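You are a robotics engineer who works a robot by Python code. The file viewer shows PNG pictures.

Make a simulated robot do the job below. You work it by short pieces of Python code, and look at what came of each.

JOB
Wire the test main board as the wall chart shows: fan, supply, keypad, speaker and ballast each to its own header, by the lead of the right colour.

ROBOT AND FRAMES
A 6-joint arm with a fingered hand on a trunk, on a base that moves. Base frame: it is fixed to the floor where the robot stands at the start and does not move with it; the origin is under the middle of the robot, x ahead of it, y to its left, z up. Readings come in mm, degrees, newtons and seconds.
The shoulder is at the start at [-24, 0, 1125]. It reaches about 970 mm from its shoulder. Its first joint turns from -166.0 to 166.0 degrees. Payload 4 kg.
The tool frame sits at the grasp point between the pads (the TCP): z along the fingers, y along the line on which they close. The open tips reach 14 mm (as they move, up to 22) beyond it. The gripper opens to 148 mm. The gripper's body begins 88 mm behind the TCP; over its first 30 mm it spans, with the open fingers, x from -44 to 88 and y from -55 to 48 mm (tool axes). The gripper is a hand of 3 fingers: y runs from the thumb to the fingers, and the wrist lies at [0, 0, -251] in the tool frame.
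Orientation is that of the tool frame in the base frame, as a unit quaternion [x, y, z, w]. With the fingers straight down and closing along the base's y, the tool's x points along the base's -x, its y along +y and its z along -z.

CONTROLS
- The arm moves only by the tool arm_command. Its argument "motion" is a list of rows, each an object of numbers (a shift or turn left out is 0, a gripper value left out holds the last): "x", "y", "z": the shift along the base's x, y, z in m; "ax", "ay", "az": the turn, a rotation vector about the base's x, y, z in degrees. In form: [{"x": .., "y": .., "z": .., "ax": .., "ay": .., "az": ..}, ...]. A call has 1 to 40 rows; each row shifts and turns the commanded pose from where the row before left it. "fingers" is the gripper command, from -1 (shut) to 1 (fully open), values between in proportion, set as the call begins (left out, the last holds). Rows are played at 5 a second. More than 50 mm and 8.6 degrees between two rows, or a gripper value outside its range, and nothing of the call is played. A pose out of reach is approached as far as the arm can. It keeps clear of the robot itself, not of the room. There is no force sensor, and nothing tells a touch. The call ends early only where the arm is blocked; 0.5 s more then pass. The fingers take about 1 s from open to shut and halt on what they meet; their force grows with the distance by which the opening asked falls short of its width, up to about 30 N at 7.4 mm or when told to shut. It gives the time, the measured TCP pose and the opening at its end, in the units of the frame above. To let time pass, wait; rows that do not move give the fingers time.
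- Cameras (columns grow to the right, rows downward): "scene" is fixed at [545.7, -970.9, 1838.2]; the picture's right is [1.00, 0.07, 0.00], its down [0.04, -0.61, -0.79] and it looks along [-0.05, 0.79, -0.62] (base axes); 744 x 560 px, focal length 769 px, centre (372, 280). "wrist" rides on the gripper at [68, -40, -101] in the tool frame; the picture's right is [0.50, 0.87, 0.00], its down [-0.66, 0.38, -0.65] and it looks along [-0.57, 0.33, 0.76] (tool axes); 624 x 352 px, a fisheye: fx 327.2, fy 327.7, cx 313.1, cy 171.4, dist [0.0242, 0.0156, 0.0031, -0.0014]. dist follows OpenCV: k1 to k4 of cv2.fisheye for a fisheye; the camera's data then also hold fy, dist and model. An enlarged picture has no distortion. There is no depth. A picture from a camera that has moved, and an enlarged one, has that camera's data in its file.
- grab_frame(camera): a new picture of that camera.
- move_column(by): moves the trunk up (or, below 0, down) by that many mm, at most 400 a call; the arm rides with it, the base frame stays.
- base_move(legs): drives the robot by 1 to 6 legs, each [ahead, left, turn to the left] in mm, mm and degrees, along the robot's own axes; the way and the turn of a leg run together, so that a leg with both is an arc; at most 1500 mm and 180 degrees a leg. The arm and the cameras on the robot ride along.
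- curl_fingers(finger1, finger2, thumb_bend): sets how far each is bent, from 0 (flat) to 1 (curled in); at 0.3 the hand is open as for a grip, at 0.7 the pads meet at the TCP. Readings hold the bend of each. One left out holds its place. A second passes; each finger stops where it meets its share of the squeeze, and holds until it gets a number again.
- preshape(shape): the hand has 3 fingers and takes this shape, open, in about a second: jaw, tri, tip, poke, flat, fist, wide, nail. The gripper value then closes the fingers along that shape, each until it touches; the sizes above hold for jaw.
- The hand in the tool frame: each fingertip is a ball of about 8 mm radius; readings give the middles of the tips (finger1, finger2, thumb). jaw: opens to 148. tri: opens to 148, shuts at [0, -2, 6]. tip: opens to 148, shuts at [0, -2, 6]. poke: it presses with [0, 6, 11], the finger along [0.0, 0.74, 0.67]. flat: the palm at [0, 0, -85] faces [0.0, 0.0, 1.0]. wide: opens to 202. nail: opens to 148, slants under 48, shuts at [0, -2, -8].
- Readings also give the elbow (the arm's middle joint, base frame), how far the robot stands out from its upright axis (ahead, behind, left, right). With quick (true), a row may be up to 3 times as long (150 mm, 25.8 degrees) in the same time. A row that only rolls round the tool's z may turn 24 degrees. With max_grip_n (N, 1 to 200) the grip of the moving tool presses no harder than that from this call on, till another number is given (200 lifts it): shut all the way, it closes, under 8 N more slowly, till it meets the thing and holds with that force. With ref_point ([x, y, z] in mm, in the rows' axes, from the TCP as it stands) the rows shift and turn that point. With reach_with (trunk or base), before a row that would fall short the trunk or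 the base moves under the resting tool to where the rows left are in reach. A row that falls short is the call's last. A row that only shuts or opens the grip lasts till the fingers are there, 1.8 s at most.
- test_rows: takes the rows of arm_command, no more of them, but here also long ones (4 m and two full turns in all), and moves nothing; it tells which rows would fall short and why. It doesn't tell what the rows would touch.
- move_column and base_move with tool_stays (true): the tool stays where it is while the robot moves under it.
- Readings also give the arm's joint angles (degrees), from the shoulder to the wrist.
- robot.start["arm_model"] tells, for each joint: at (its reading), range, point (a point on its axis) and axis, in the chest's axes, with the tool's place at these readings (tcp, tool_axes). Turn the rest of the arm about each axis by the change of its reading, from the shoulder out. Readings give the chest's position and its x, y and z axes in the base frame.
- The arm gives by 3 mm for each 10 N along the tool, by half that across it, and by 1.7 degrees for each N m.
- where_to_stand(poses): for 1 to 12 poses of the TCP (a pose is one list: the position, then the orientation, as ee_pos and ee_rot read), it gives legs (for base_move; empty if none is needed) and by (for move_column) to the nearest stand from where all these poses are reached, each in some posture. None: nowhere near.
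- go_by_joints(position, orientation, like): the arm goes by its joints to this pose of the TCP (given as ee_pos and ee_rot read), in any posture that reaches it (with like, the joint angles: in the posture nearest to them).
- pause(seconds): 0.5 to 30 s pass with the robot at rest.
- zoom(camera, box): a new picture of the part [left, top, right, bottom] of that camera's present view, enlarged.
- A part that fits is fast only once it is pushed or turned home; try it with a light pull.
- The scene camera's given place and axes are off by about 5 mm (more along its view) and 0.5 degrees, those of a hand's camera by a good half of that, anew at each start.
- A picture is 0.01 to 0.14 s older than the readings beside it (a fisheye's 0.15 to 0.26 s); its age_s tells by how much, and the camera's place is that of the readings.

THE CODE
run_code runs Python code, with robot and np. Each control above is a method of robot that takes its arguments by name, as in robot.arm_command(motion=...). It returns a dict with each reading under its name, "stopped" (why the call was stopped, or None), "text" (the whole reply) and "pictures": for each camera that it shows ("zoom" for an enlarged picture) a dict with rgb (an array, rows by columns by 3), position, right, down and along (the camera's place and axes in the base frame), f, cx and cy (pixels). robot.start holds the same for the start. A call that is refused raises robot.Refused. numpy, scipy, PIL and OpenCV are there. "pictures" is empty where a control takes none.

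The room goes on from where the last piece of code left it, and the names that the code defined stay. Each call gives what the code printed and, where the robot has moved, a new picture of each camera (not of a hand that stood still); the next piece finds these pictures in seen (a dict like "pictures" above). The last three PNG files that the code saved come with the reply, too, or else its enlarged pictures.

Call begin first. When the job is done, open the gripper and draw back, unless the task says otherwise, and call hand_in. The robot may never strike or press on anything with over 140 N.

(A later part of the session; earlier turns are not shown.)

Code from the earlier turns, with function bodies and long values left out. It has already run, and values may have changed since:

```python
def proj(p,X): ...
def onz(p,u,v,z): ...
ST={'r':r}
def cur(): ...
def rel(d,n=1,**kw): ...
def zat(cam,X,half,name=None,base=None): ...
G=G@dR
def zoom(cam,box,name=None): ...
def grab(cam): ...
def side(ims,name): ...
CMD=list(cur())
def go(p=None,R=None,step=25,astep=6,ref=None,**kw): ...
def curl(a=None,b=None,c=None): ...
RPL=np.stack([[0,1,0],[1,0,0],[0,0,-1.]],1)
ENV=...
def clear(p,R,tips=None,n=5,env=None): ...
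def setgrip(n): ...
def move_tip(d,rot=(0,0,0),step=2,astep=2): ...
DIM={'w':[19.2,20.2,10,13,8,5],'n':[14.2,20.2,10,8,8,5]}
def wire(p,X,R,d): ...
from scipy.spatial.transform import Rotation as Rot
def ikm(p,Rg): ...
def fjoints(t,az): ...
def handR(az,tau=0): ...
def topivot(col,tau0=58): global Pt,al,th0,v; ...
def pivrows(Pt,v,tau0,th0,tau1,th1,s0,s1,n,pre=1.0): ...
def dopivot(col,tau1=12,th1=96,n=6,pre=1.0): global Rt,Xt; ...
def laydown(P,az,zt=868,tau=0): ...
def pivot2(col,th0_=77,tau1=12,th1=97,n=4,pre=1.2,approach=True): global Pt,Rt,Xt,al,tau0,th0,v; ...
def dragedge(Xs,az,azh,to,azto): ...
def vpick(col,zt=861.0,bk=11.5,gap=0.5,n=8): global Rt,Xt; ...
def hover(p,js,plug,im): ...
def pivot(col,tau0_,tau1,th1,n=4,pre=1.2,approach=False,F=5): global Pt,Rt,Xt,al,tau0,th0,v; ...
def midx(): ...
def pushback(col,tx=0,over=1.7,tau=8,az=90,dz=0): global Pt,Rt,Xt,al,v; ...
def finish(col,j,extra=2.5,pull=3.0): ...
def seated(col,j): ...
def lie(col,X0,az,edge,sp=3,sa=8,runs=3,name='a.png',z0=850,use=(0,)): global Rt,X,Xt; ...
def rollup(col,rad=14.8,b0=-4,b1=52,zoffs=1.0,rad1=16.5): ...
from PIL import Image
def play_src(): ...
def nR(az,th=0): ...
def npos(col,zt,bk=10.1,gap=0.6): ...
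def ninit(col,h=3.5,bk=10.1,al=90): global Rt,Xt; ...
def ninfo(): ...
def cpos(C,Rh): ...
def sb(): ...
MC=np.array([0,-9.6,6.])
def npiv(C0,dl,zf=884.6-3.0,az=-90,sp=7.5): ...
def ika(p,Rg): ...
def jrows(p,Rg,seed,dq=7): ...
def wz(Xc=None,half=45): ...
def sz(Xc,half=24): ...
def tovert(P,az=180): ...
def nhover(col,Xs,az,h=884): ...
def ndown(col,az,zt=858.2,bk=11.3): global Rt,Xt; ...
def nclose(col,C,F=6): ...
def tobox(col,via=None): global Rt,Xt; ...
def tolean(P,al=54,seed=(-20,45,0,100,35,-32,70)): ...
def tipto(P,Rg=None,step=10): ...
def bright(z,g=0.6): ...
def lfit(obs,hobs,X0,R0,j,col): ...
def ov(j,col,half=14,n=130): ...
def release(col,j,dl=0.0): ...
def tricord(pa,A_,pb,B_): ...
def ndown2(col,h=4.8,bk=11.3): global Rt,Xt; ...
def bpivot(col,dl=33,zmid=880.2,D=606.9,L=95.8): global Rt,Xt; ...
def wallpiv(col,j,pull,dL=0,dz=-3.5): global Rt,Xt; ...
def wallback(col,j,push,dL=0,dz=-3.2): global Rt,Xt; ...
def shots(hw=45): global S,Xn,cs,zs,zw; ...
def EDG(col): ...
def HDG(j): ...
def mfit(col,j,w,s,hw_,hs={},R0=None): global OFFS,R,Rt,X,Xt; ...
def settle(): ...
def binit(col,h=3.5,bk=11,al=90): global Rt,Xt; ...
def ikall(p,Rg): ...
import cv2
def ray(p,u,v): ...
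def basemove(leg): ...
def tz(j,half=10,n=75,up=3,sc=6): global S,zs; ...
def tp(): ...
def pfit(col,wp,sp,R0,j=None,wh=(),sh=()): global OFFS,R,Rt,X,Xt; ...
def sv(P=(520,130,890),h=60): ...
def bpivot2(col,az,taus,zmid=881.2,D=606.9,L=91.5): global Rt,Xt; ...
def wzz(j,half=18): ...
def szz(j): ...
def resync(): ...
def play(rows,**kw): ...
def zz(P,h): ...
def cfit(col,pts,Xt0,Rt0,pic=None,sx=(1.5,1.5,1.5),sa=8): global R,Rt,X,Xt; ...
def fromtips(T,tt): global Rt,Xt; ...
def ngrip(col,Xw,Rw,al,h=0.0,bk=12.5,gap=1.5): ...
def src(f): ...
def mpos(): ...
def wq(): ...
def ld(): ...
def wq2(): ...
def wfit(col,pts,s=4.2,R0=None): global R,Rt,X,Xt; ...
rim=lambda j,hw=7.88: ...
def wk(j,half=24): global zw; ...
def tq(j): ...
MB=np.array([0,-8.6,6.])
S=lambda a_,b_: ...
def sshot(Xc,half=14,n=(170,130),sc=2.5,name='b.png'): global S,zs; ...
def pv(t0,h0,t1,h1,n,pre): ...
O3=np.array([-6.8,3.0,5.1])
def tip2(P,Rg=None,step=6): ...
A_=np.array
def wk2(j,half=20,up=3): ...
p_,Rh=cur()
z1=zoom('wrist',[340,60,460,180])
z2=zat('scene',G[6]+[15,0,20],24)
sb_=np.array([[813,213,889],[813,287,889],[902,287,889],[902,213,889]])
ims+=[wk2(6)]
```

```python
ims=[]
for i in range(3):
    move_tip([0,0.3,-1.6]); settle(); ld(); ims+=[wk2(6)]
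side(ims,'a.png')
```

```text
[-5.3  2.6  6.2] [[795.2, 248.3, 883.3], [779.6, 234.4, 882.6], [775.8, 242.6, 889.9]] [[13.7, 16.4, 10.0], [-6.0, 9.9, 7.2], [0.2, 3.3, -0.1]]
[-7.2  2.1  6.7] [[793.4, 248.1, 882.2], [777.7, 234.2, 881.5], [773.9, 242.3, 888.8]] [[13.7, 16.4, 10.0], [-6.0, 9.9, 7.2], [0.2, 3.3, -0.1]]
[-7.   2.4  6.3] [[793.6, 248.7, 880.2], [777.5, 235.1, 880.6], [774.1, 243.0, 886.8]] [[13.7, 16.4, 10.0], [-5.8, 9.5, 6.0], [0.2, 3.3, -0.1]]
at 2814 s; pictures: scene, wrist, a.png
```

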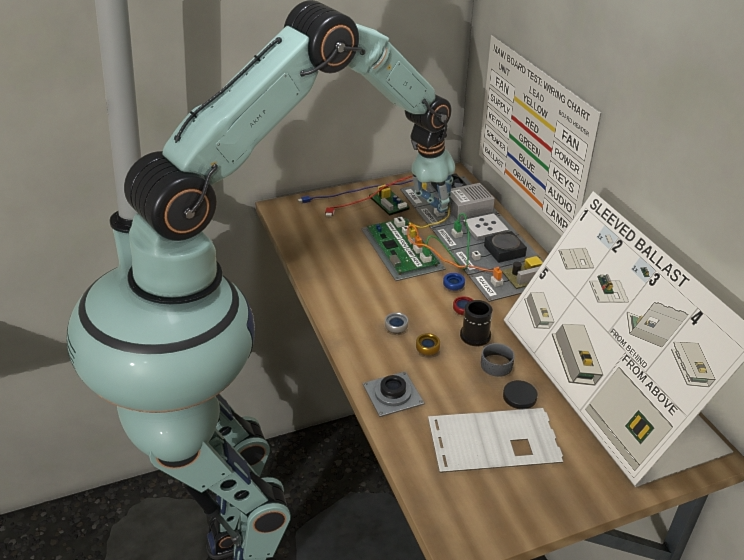

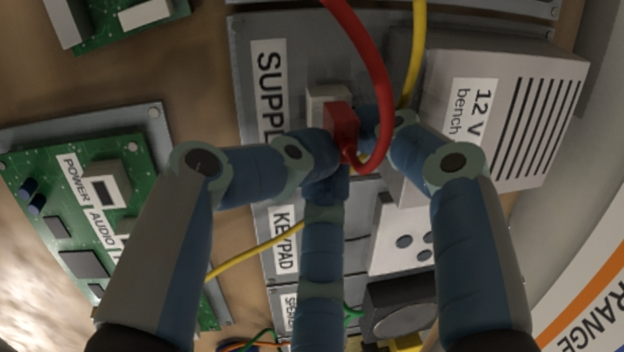

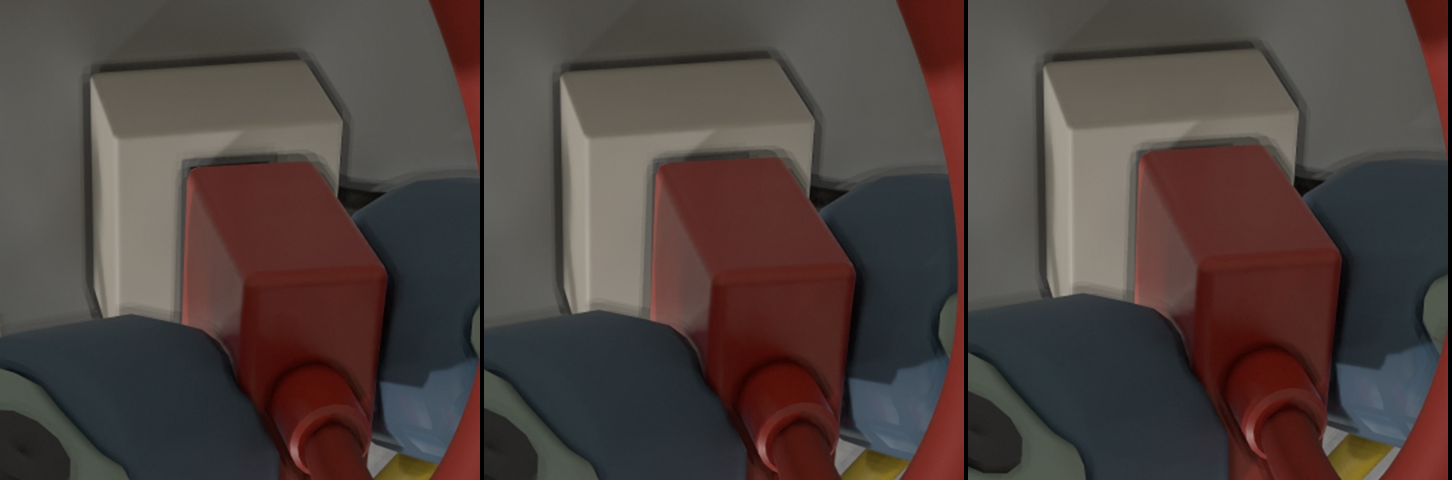

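```python
ims=[]
for i in range(3):
    move_tip([0,0,-1.7]); settle(); ld(); ims+=[wk2(6)]
side(ims,'a.png'); p_,Rh=cur(); print(clear(p_,Rh,n=3))
```

```text
[-6.5  2.8  8.4] [[794.0, 249.1, 880.6], [778.0, 235.4, 881.0], [773.5, 242.6, 887.8]] [[13.7, 16.4, 10.0], [-5.8, 9.5, 6.0], [-0.9, 2.8, -0.9]]
[-6.7  3.8  8. ] [[793.2, 249.0, 879.1], [777.8, 235.3, 879.4], [773.3, 243.6, 885.7]] [[12.5, 16.4, 9.3], [-6.8, 10.1, 5.5], [-0.9, 2.8, -0.9]]
[-6.8  3.3  8.4] [[793.8, 249.2, 878.2], [777.6, 234.8, 878.1], [773.2, 243.2, 884.4]] [[13.5, 16.7, 9.1], [-6.8, 10.1, 5.5], [-0.9, 2.8, -0.9]]
[('f1.1', 'supply', 0.4), ('f1.0', 'ssupply', 1.8), ('f1.0', 'supply', 2.4)]
at 2817 s; pictures: scene, wrist, a.png
```

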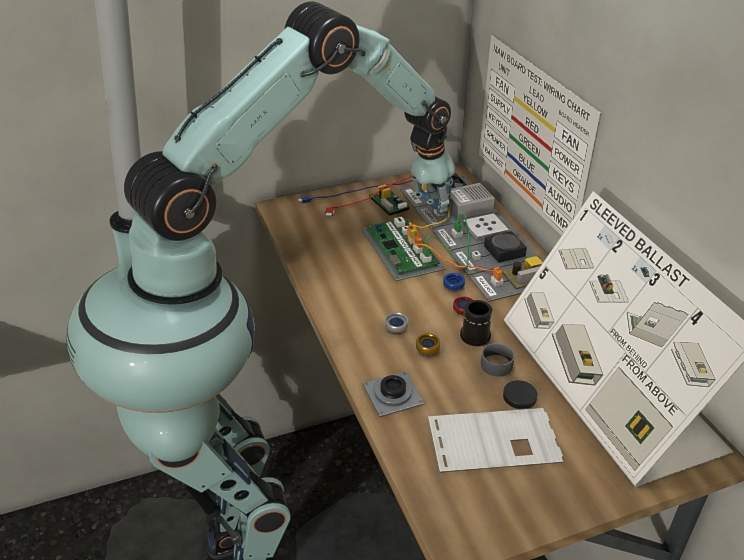

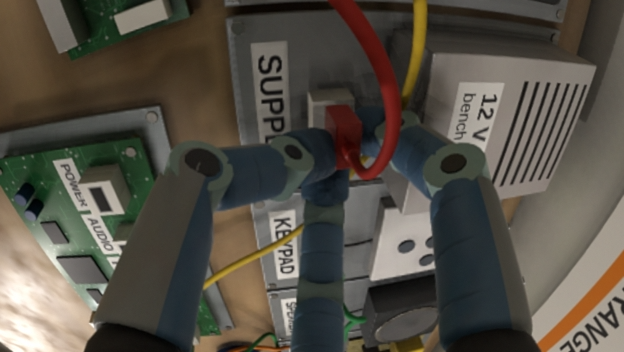

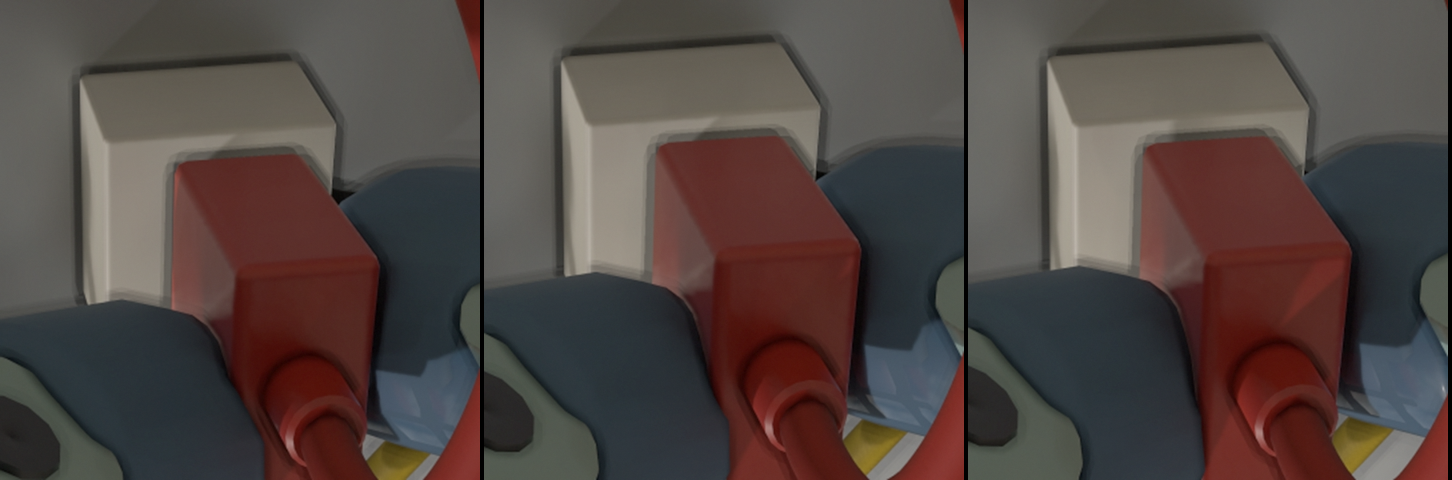

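```python
move_tip([0,0,3.3]); setgrip(4); settle(); ld(); ims=[wk2(6)]
curl(0.585,0.655,0.63); settle(); ld(); ims+=[wk2(6)]
rel([-1,0,12],4); settle(); ims+=[wk2(6)]
rel([0,0,30],4); settle()
side(ims,'a.png'); side([tq(6),sv(G[6]+[-20,0,25],42)],'b.png')
```

```text
[-6.6  3.3  5.4] [[794.3, 249.4, 879.0], [777.9, 234.8, 878.4], [774.6, 243.9, 884.0]] [[13.9, 17.0, 8.5], [-6.8, 10.1, 5.5], [0.2, 3.4, 0.0]]
[-7.2  4.   3.7] [[796.1, 251.0, 877.8], [777.3, 231.1, 875.6], [760.5, 253.7, 877.1]] [[15.9, 18.6, 8.5], [-10.7, 12.2, 6.2], [0.9, -13.4, 3.5]]
at 2824 s; pictures: scene, wrist, a.png, b.png
```

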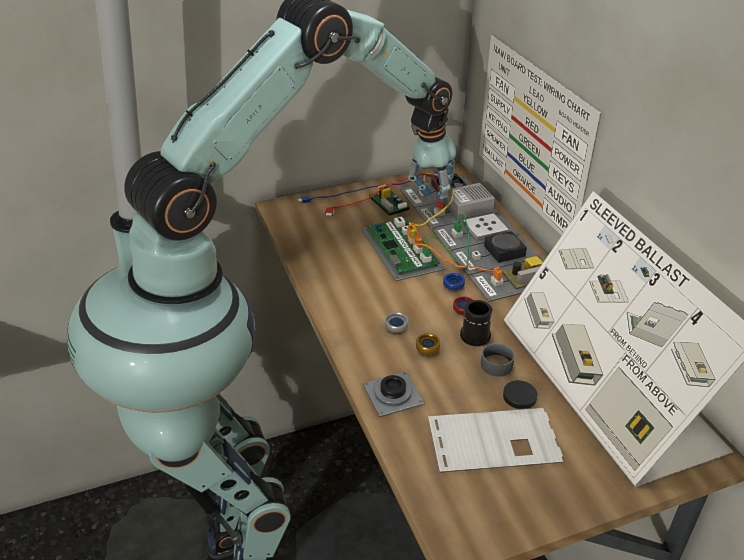

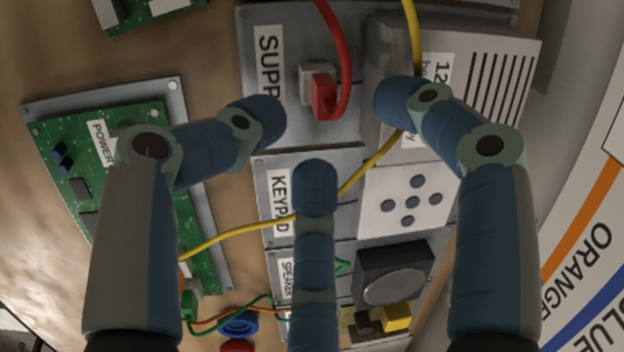

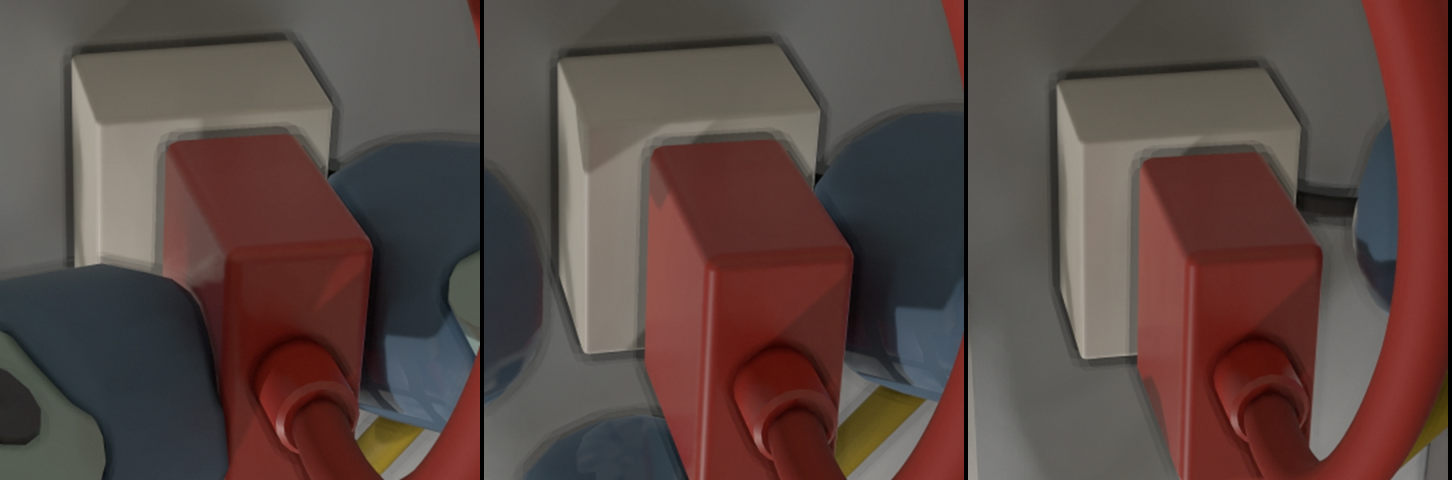

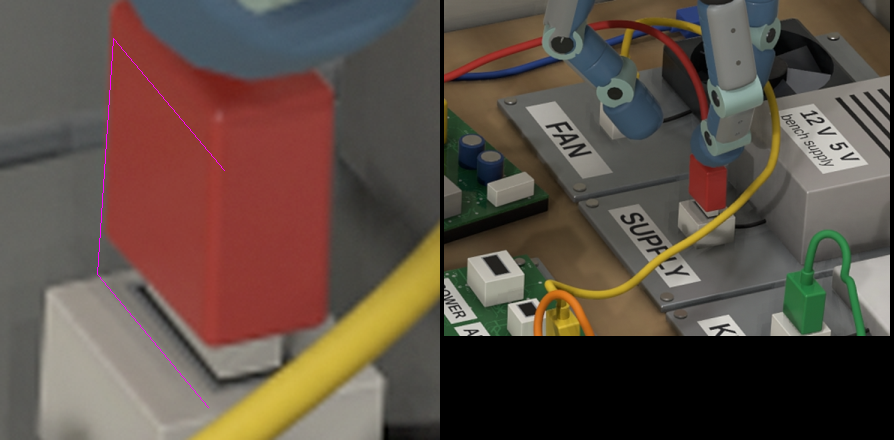

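```python
rel([0,0,12],2); setgrip(6); curl(0.66,0.66,0.53); curl(0.70,0.70,0.56)
Rs=Rot.from_rotvec([0,np.radians(-6),0]).as_matrix()@handR(-90,0)
Cg=G[6]+[0,1.0,4.2+14.3]-O3
go(Cg+[2,0,36],Rs,ref=MB,step=8,astep=5); settle(); ims=[sv(G[6]+[0,0,25],30)]
go(Cg+[3,0,14],Rs,ref=MB,step=5); settle(); ims+=[sv(G[6]+[0,0,25],30)]; ld()
p_,Rh=cur(); print(clear(Cg+O3-Rs@MB-[0,0,4.2],Rs,n=3))
zw=zoom('wrist',[235,60,345,170]); side(ims+[wire(zw,G[6]+[0,0.5,4.2],RPL,DIM['w'])],'a.png')
```

```text
[-7.3  2.8  5.2] [[798.1, 257.3, 899.9], [797.8, 243.3, 902.6], [760.7, 249.6, 897.4]] [[7.1, 4.0, 7.9], [-6.9, 4.0, 5.2], [-0.5, -33.4, 6.4]]
[('f1.1', 'supply', 0.6), ('f2.1', 'supply', 2.5), ('f1.0', 'supply', 2.8)]
at 2832 s; pictures: scene, wrist, a.png
```

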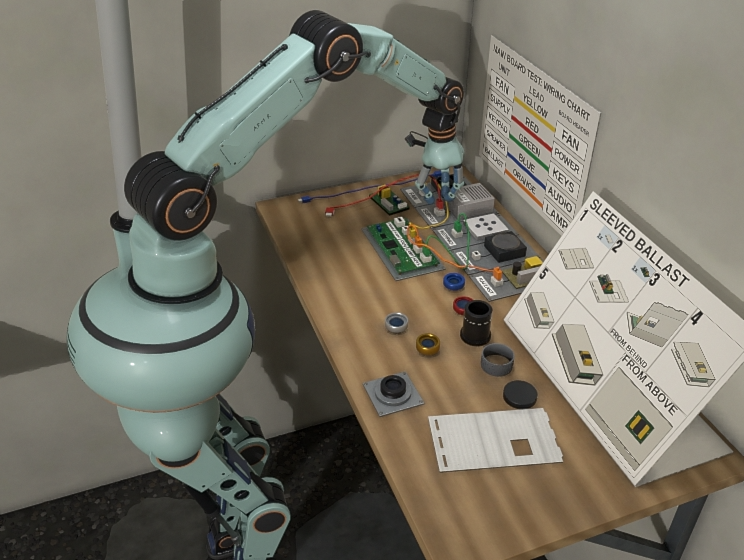

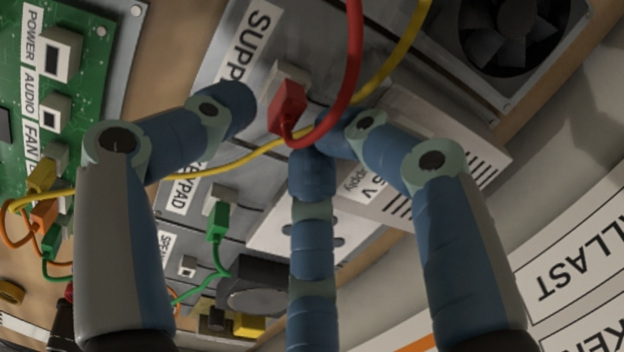

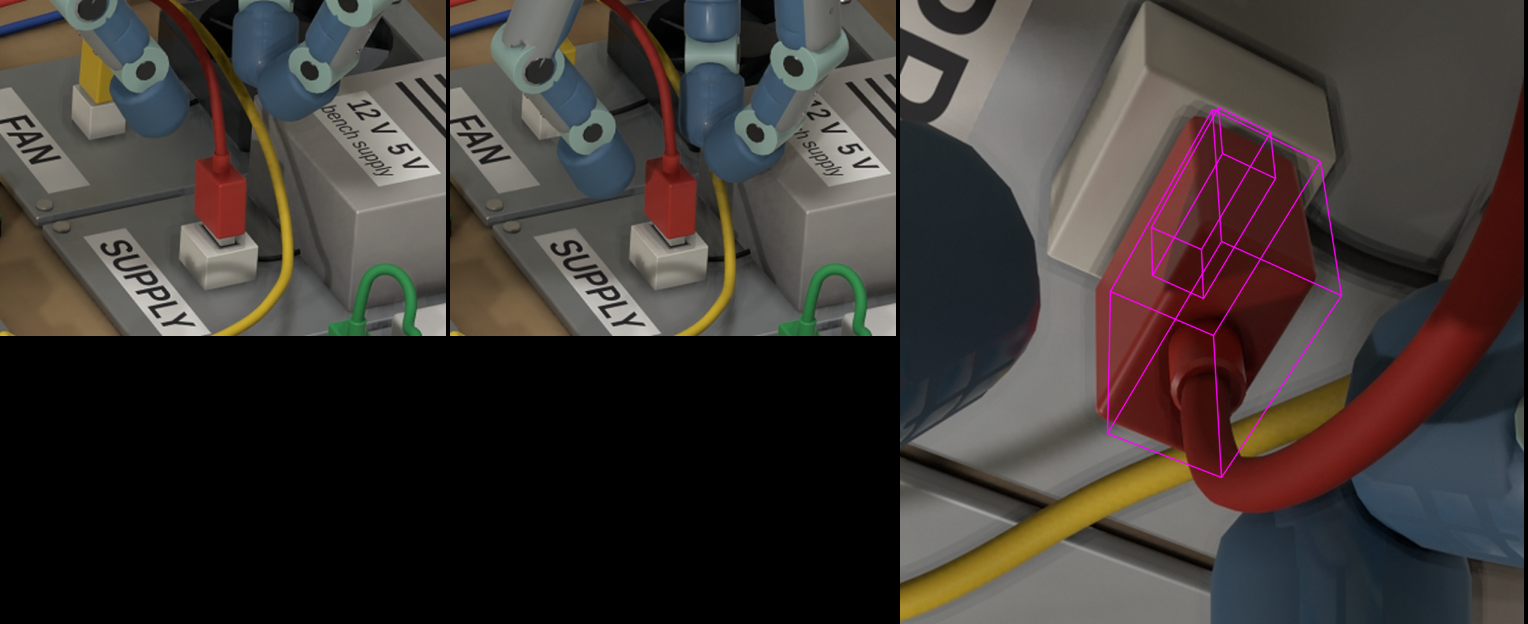

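```python
go(Cg+[-0.5,0.5,12],Rs,ref=MB,step=2); go(Cg+[-0.5,0.5,0],Rs,ref=MB,step=3); curl(None,None,0.61); settle(); ld()
side([wq(),sv(G[6]+[0,0,20],22),tq(6)],'a.png')
```

```text
[-6.4  3.3  5.2] [[795.5, 258.3, 885.9], [795.3, 244.3, 888.5], [765.7, 250.7, 885.2]] [[7.1, 4.0, 7.9], [-6.9, 4.0, 5.2], [-0.3, -25.7, 5.5]]
at 2836 s; pictures: scene, wrist, a.png
```

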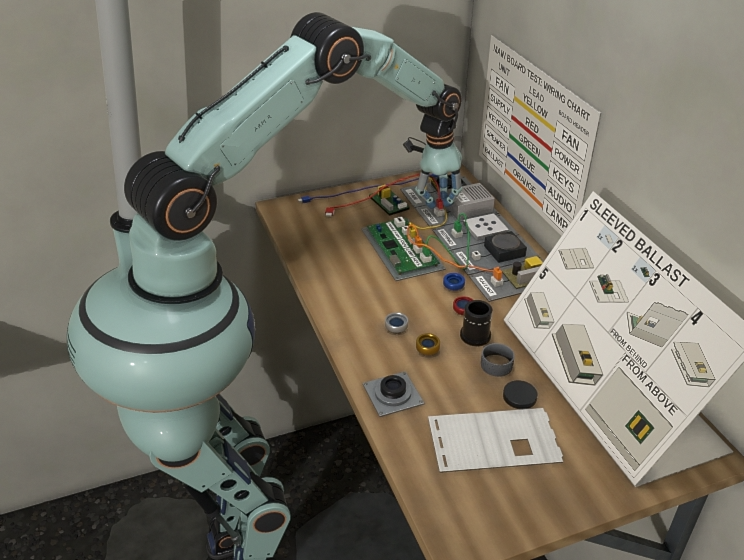

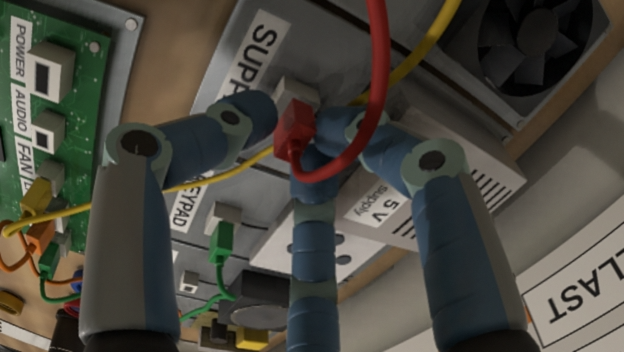

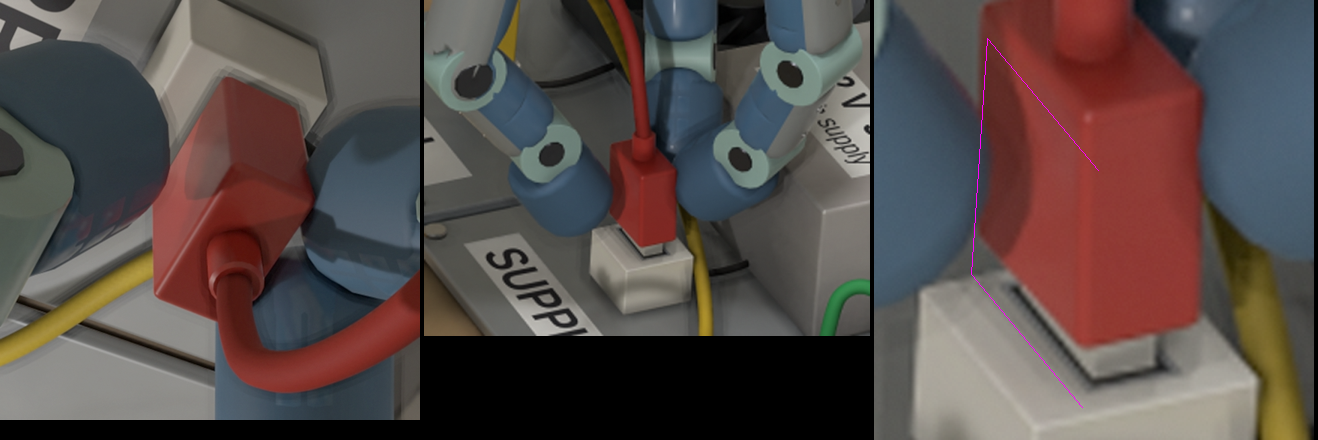

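```python
rel([-0.8,0,-1.5]); curl(0.70,0.70,0.75); settle(); ld(); ims=[tq(6)]
setgrip(14); settle(); ld(); ims+=[tq(6)]
setgrip(22); settle(); ld(); ims+=[tq(6)]
side(ims+[wq()],'a.png')
```

```text
[-6.7  3.4  4. ] [[793.3, 259.8, 885.1], [794.1, 243.9, 884.9], [772.2, 250.7, 880.5]] [[8.5, 3.2, 5.9], [-7.4, 3.9, 6.1], [-0.5, -18.3, 8.2]]
[-6.7  3.5  4. ] [[793.5, 258.6, 885.1], [794.7, 243.6, 884.0], [772.3, 250.8, 880.5]] [[7.2, 3.3, 5.9], [-7.8, 4.3, 7.1], [-0.5, -18.3, 8.2]]
[-6.6  3.5  3.9] [[794.6, 259.6, 884.9], [794.0, 245.0, 886.6], [772.4, 250.8, 880.4]] [[8.2, 4.3, 6.1], [-6.4, 3.8, 4.3], [-0.5, -18.3, 8.2]]
at 2840 s; pictures: scene, wrist, a.png
```

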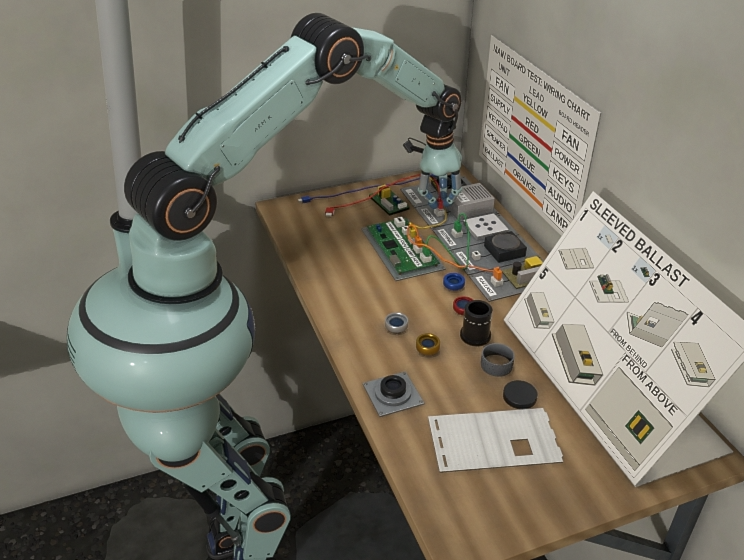

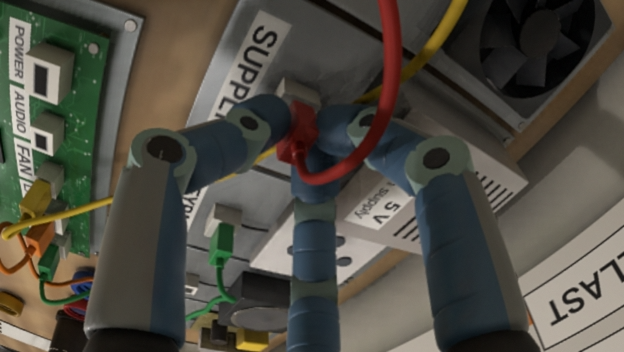

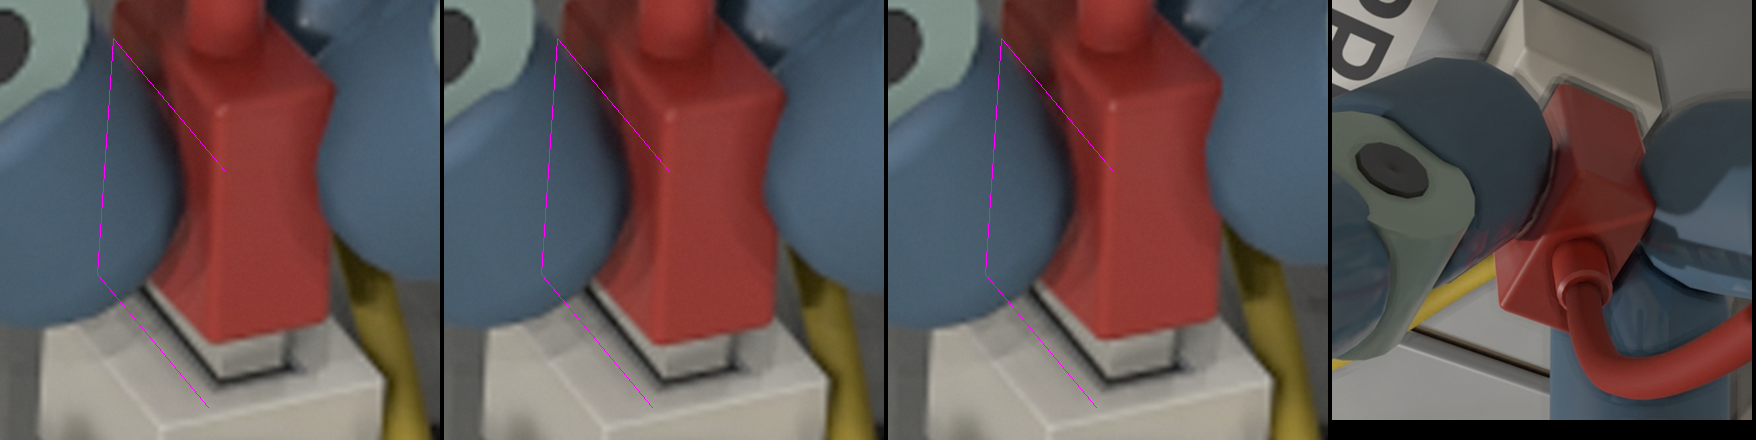

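```python
curl(None,None,0.75); settle(); ld(); ims=[tq(6)]
Xt=CMD[1].T@(G[6]+[0,0,4.2]-(CMD[0]+[-6.6,3.4,4.5])); Rt=CMD[1].T@RPL
move_tip([0,0,-1],rot=(4,0,0)); settle(); ld(); ims+=[tq(6)]
side(ims+[wq()],'a.png')
```

```text
[-7.1  1.9  4.9] [[795.2, 257.4, 886.1], [795.6, 242.4, 885.9], [774.1, 250.5, 881.5]] [[7.6, 5.5, 6.0], [-7.4, 5.8, 6.2], [0.8, -16.0, 8.4]]
[-9.   3.4  5.7] [[791.2, 258.3, 886.1], [793.1, 243.3, 886.9], [772.3, 250.7, 881.5]] [[8.6, 3.3, 6.3], [-6.4, 5.3, 4.6], [0.8, -16.0, 8.4]]
at 2844 s; pictures: scene, wrist, a.png
```

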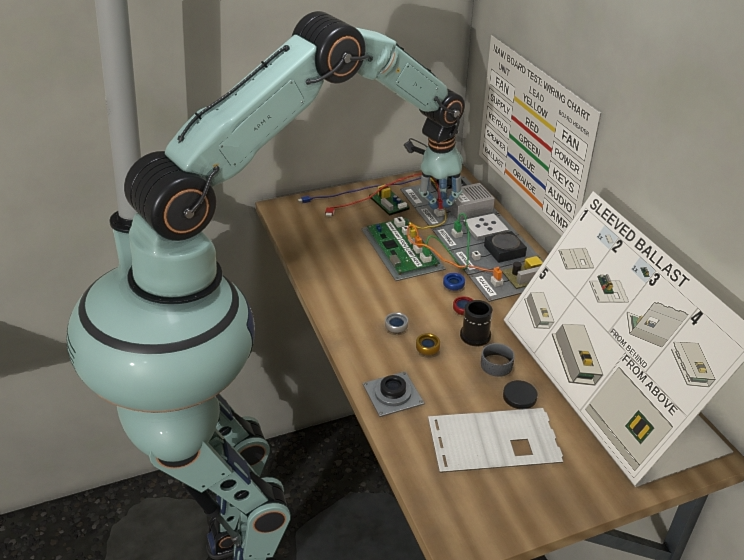

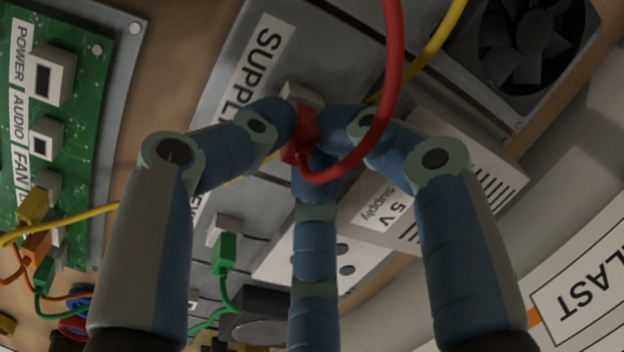

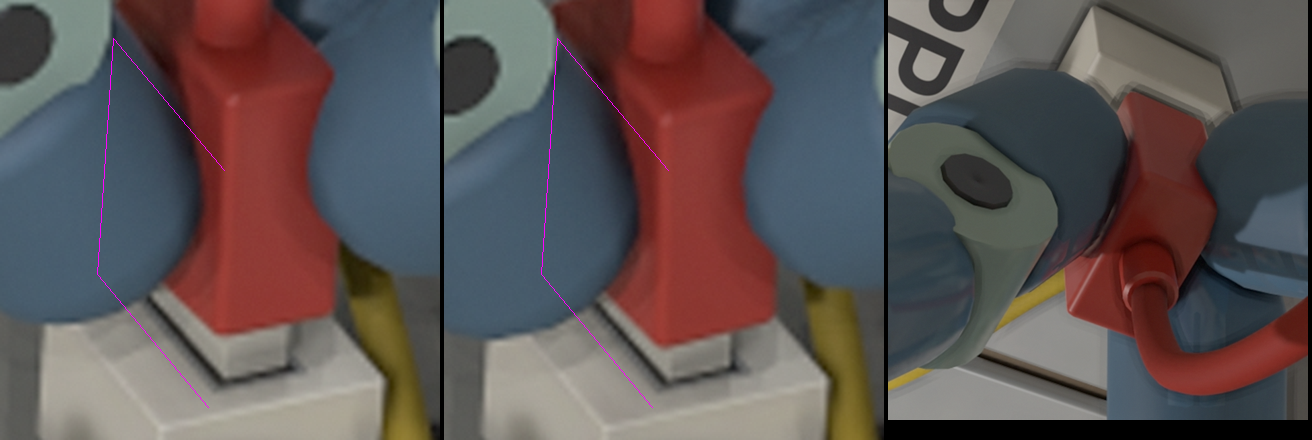

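```python
move_tip([0.5,-0.5,-1],rot=(3.5,0,0)); settle(); ld(); ims=[tq(6)]
for i in range(2):
    move_tip([0,0,-2]); settle(); ld(); ims+=[tq(6)]
side(ims+[wq()],'a.png')
```

```text
[-7.7  5.3  6.4] [[793.0, 258.4, 886.3], [794.5, 243.7, 885.5], [773.4, 250.9, 881.6]] [[8.6, 3.3, 6.3], [-6.1, 4.8, 5.3], [0.7, -16.6, 7.9]]
[-7.7  5.2  8.2] [[792.9, 258.3, 886.1], [794.4, 243.6, 885.3], [773.4, 250.8, 881.4]] [[8.6, 3.3, 6.3], [-6.1, 4.8, 5.3], [0.7, -16.6, 7.9]]
[-8.3  3.4 10. ] [[792.3, 256.6, 885.9], [793.8, 241.9, 885.1], [772.8, 249.1, 881.2]] [[8.6, 3.3, 6.3], [-6.1, 4.8, 5.3], [0.7, -16.6, 7.9]]
at 2847 s; pictures: scene, wrist, a.png
```

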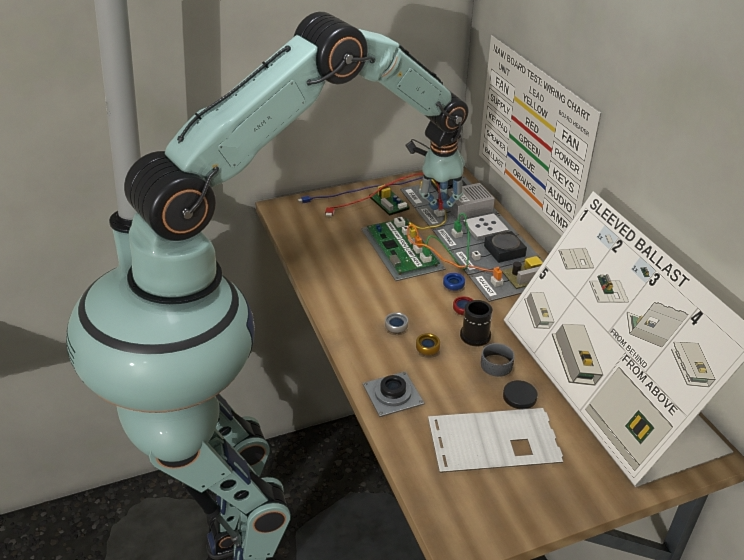

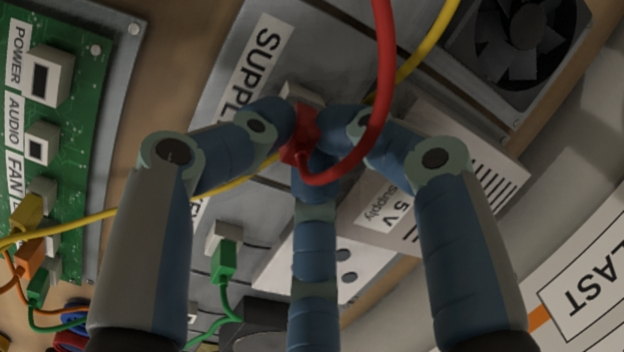

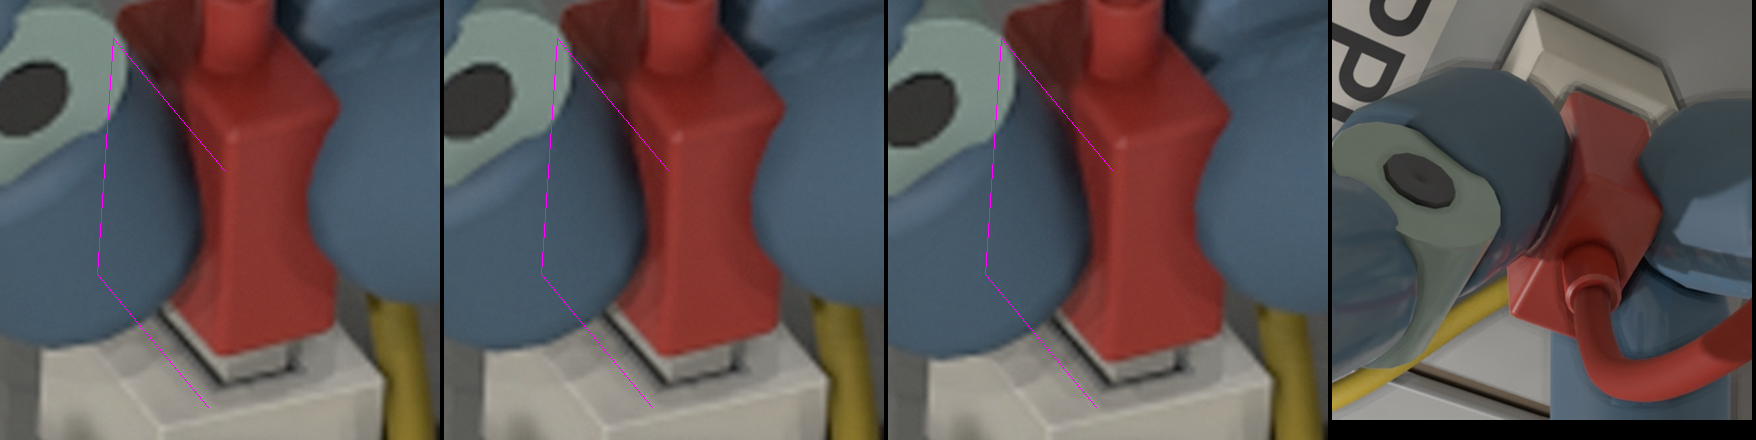

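```python
move_tip([-1.5,0,-0.5]); settle(); ld(); ims=[tq(6)]
move_tip([1.2,0,-1.0],rot=(0,2,0)); settle(); ld(); ims+=[tq(6)]
side(ims+[wq()],'a.png')
```

```text
[-7.6  4.4  8. ] [[795.7, 255.7, 883.1], [795.4, 240.7, 881.0], [774.7, 248.9, 879.9]] [[6.7, 7.4, 6.8], [-8.4, 7.0, 6.8], [-0.2, -13.8, 6.8]]
[-9.7  3.6  6.9] [[791.8, 255.9, 881.6], [792.3, 242.1, 878.7], [771.1, 248.0, 876.5]] [[7.9, 3.7, 5.6], [-6.2, 4.1, 6.6], [-0.5, -17.2, 8.2]]
at 2850 s; pictures: scene, wrist, a.png
```

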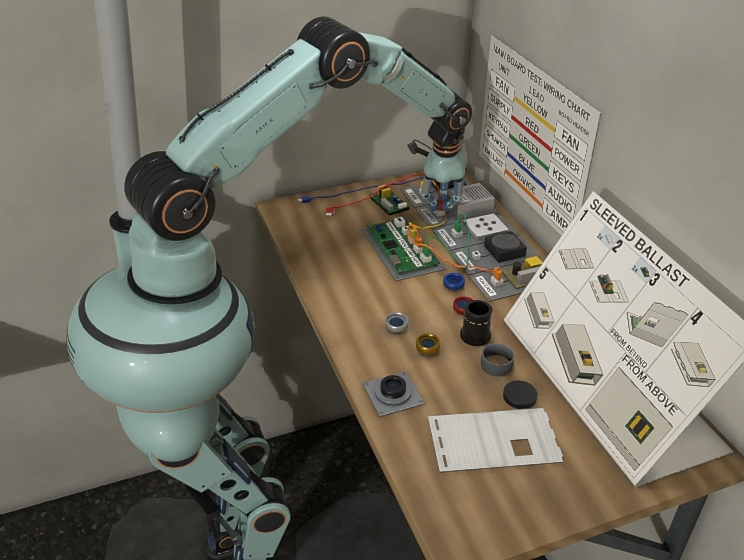

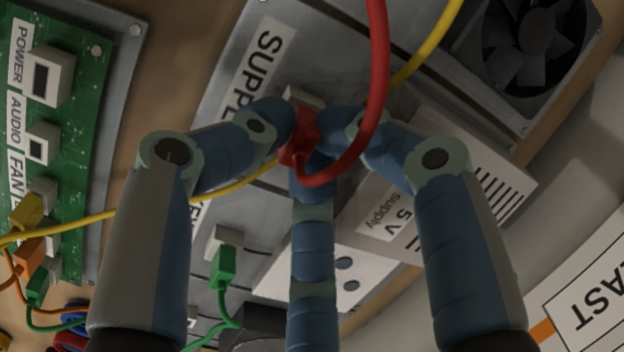

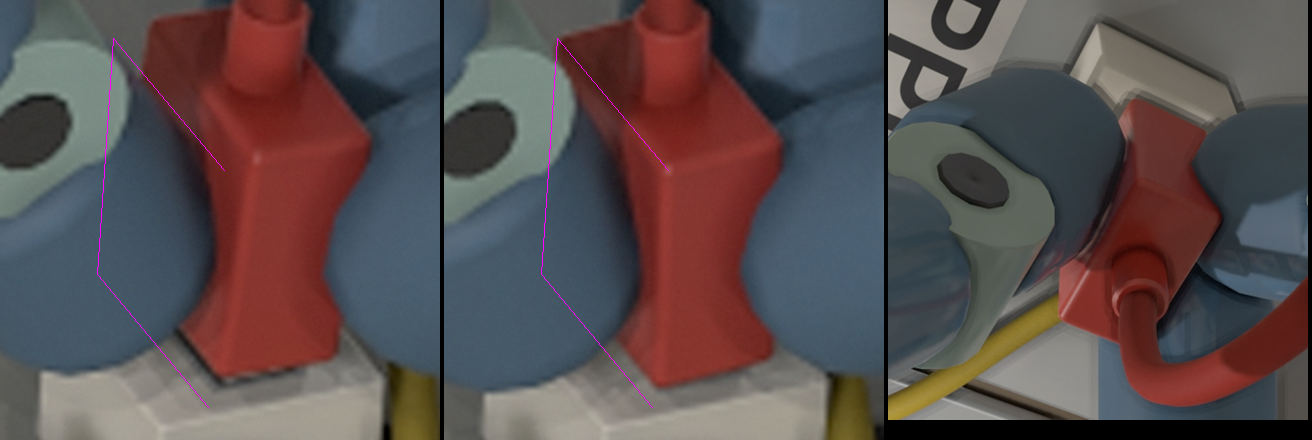

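```python
move_tip([0.3,0,-1.5]); move_tip([0,0,-1.5]); settle(); ld(); ims=[tq(6)]
move_tip([0.5,0,4.8]); settle(); ld()
setgrip(6); curl(0.68,0.68,0.605); settle(); ims+=[tq(6)]
rel([1,0,10],4); curl(None,None,0.56); rel([0,0,15],3); rel([0,0,30],3); settle(); ims+=[tq(6)]
side(ims+[sv(G[6]+[-20,0,25],42)],'a.png')
```

```text
[-8.8  3.9  8.2] [[791.7, 256.7, 879.0], [793.5, 242.4, 877.0], [772.3, 248.4, 874.8]] [[8.2, 2.4, 6.4], [-6.2, 4.1, 6.6], [-0.5, -17.2, 8.2]]
[-9.   3.6  4.3] [[792.0, 256.4, 879.9], [792.9, 241.2, 878.5], [772.6, 248.1, 875.7]] [[8.2, 2.4, 6.4], [-7.1, 3.3, 5.9], [-0.5, -17.2, 8.2]]
at 2860 s; pictures: scene, wrist, a.png
```

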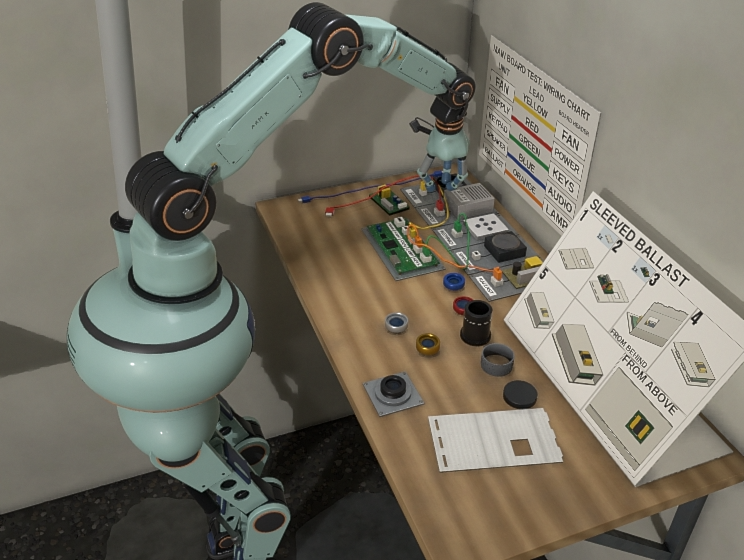

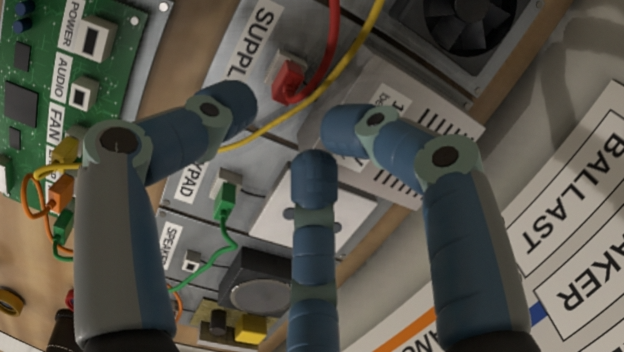

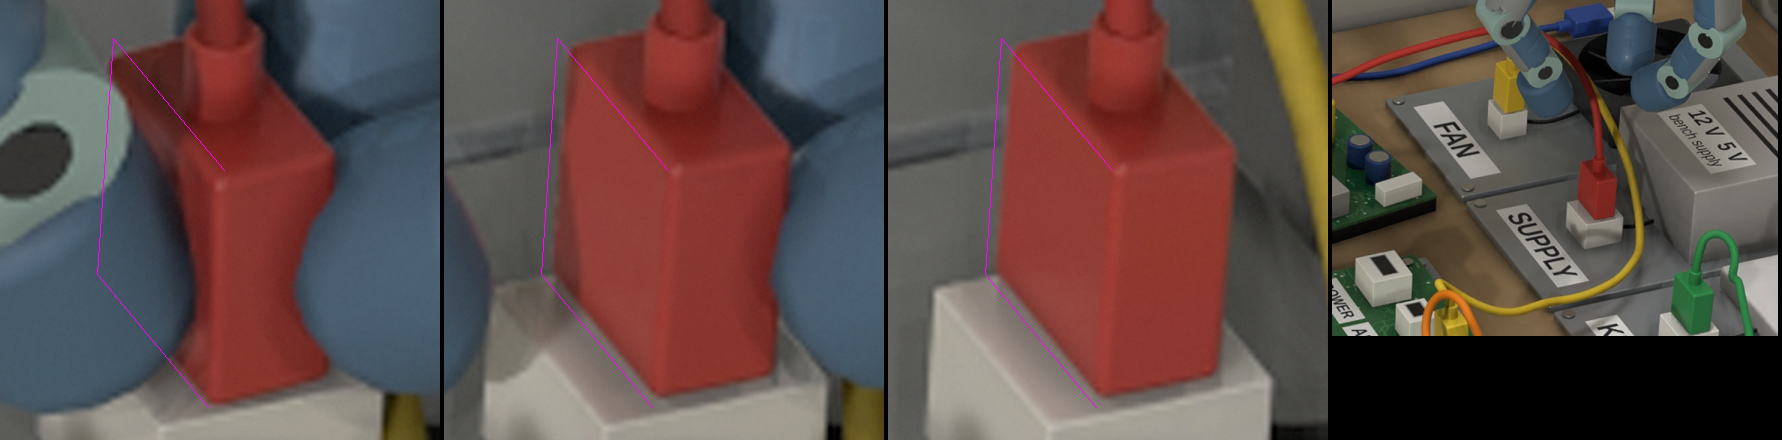

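```python
ENV['p6']=(G[6][0]-5,G[6][0]+5,G[6][1]-9.6,G[6][1]+9.6,G[6][2]+21)
go([740,240,1020],handR(-90,0),ref=MC,step=25); go([560,330,1010],handR(200,0),ref=MC,step=30,astep=8); settle()
z1=zoom('scene',[270,150,470,260]); Image.fromarray(z1['rgb']).save('a.png'); w=grab('wrist')
print(fjoints([0,-28,6],-90),ENV['wallL'])
```

```text
(array([  0., -28.,   6.]), array([  0. , -42.2, -11.5]), array([  0. , -52.8, -42.5]), array([  0., -37., -85.])) (0, 1000, 462, 600, 3000)
at 2864 s; pictures: scene, wrist, a.png
```

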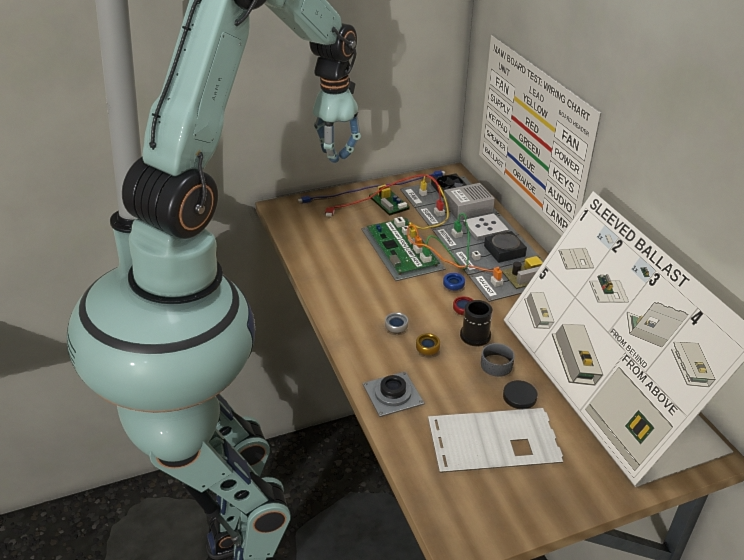

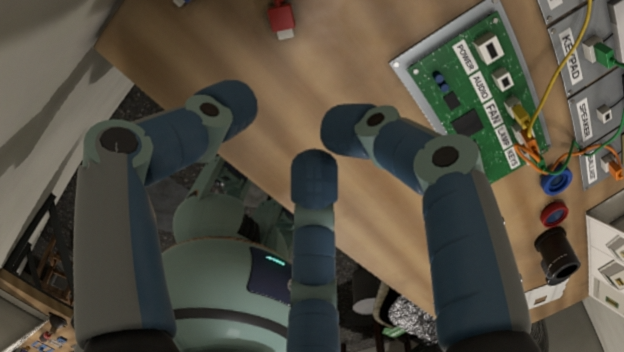

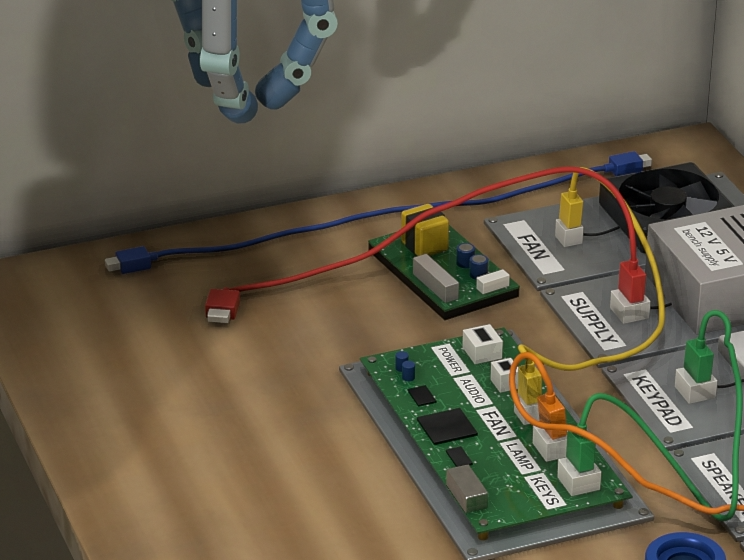

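```python
for nm,(u,v,z) in dict(tip=(108,263,857),sh=(121,255,860),tail=(148,251,860),c1=(200,250,852),c2=(300,228,852),c3=(400,207,852),c4=(520,188,852),ftail=(612,158,860),ftip=(649,158,857),wall1=(60,252,850),wall2=(400,183,850),Rsh=(222,303,860),Rtip=(218,318,857),Rtail=(228,290,860)).items(): print(nm,onz(z1,u,v,z))
tpn=[[7.6,4.4,6],[-7.6,4.4,6],[0,-29,6]]
for az_ in (180,195,210):
  for rl in (0,-6,-10):
    Rg=handR(az_,0)@Rot.from_rotvec([np.radians(rl),0,0]).as_matrix(); p=np.array([510,421,859.])-Rg@[0,-12,6]
    print(az_,rl,Rg[:,2].round(2),(p+Rg@A_(tpn[2]))[2].round(1),[c for c in clear(p,Rg,tips=tpn,n=12) if c[1]=='wallL'][:2],ikm(p,Rg))
```

```text
tip [491.2 417.9 857. ]
sh [500.6 419.7 860. ]
tail [518.4 418.2 860. ]
c1 [554.1 420.1 852. ]
c2 [624.5 423.1 852. ]
c3 [696.2 425.  852. ]
c4 [781.2 419.8 852. ]
ftail [850.1 422.2 860. ]
ftip [876.1 418.1 857. ]
wall1 [468.7 452.9 850. ]
wall2 [708.9 457.6 850. ]
Rsh [543.5 342.5 860. ]
Rtip [537.  331.4 857. ]
Rtail [551.9 355.6 860. ]
180 0 [ 0.  0. -1.] 859.0 [('wr', 'wallL', -12.0), ('cam', 'wallL', -11.0)] [[-47.0, 40.0, 0.0, 106.0, -8.0, 31.0, 144.0]]
180 -6 [-0.  -0.1 -1. ] 857.2 [('wr', 'wallL', -38.9), ('cam', 'wallL', -20.0)] [[-49.0, 42.0, 0.0, 101.0, -13.0, 38.0, 150.0]]
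180 -10 [-0.  -0.2 -1. ] 856.0 [('wr', 'wallL', -56.8), ('fl', 'wallL', -22.3)] [[-51.0, 44.0, 0.0, 98.0, -16.0, 43.0, 153.0]]
195 0 [ 0.  0. -1.] 859.0 [('cam', 'wallL', -20.0), ('wr', 'wallL', -12.4)] [[-47.0, 40.0, 0.0, 105.0, -8.0, 31.0, 128.0]]
195 -6 [ 0.  -0.1 -1. ] 857.2 [('wr', 'wallL', -38.4), ('cam', 'wallL', -20.0)] [[-50.0, 42.0, 0.0, 102.0, -16.0, 37.0, 137.0]]
195 -10 [ 0.  -0.2 -1. ] 856.0 [('wr', 'wallL', -55.7), ('fl', 'wallL', -21.6)] [[-51.0, 43.0, 0.0, 100.0, -19.0, 41.0, 141.0]]
210 0 [ 0.  0. -1.] 859.0 [('cam', 'wallL', -20.0), ('wr', 'wallL', -13.6)] [[-47.0, 41.0, 0.0, 105.0, -8.0, 31.0, 113.0]]
210 -6 [ 0.1 -0.1 -1. ] 857.2 [('wr', 'wallL', -36.9), ('cam', 'wallL', -20.0)] [[-50.0, 42.0, 0.0, 103.0, -18.0, 35.0, 124.0]]
210 -10 [ 0.1 -0.1 -1. ] 856.0 [('wr', 'wallL', -52.4), ('cam', 'wallL', -20.0)] [[-52.0, 43.0, 0.0, 101.0, -23.0, 38.0, 129.0]]
at 2864 s; pictures: none, as the robot has not moved
```

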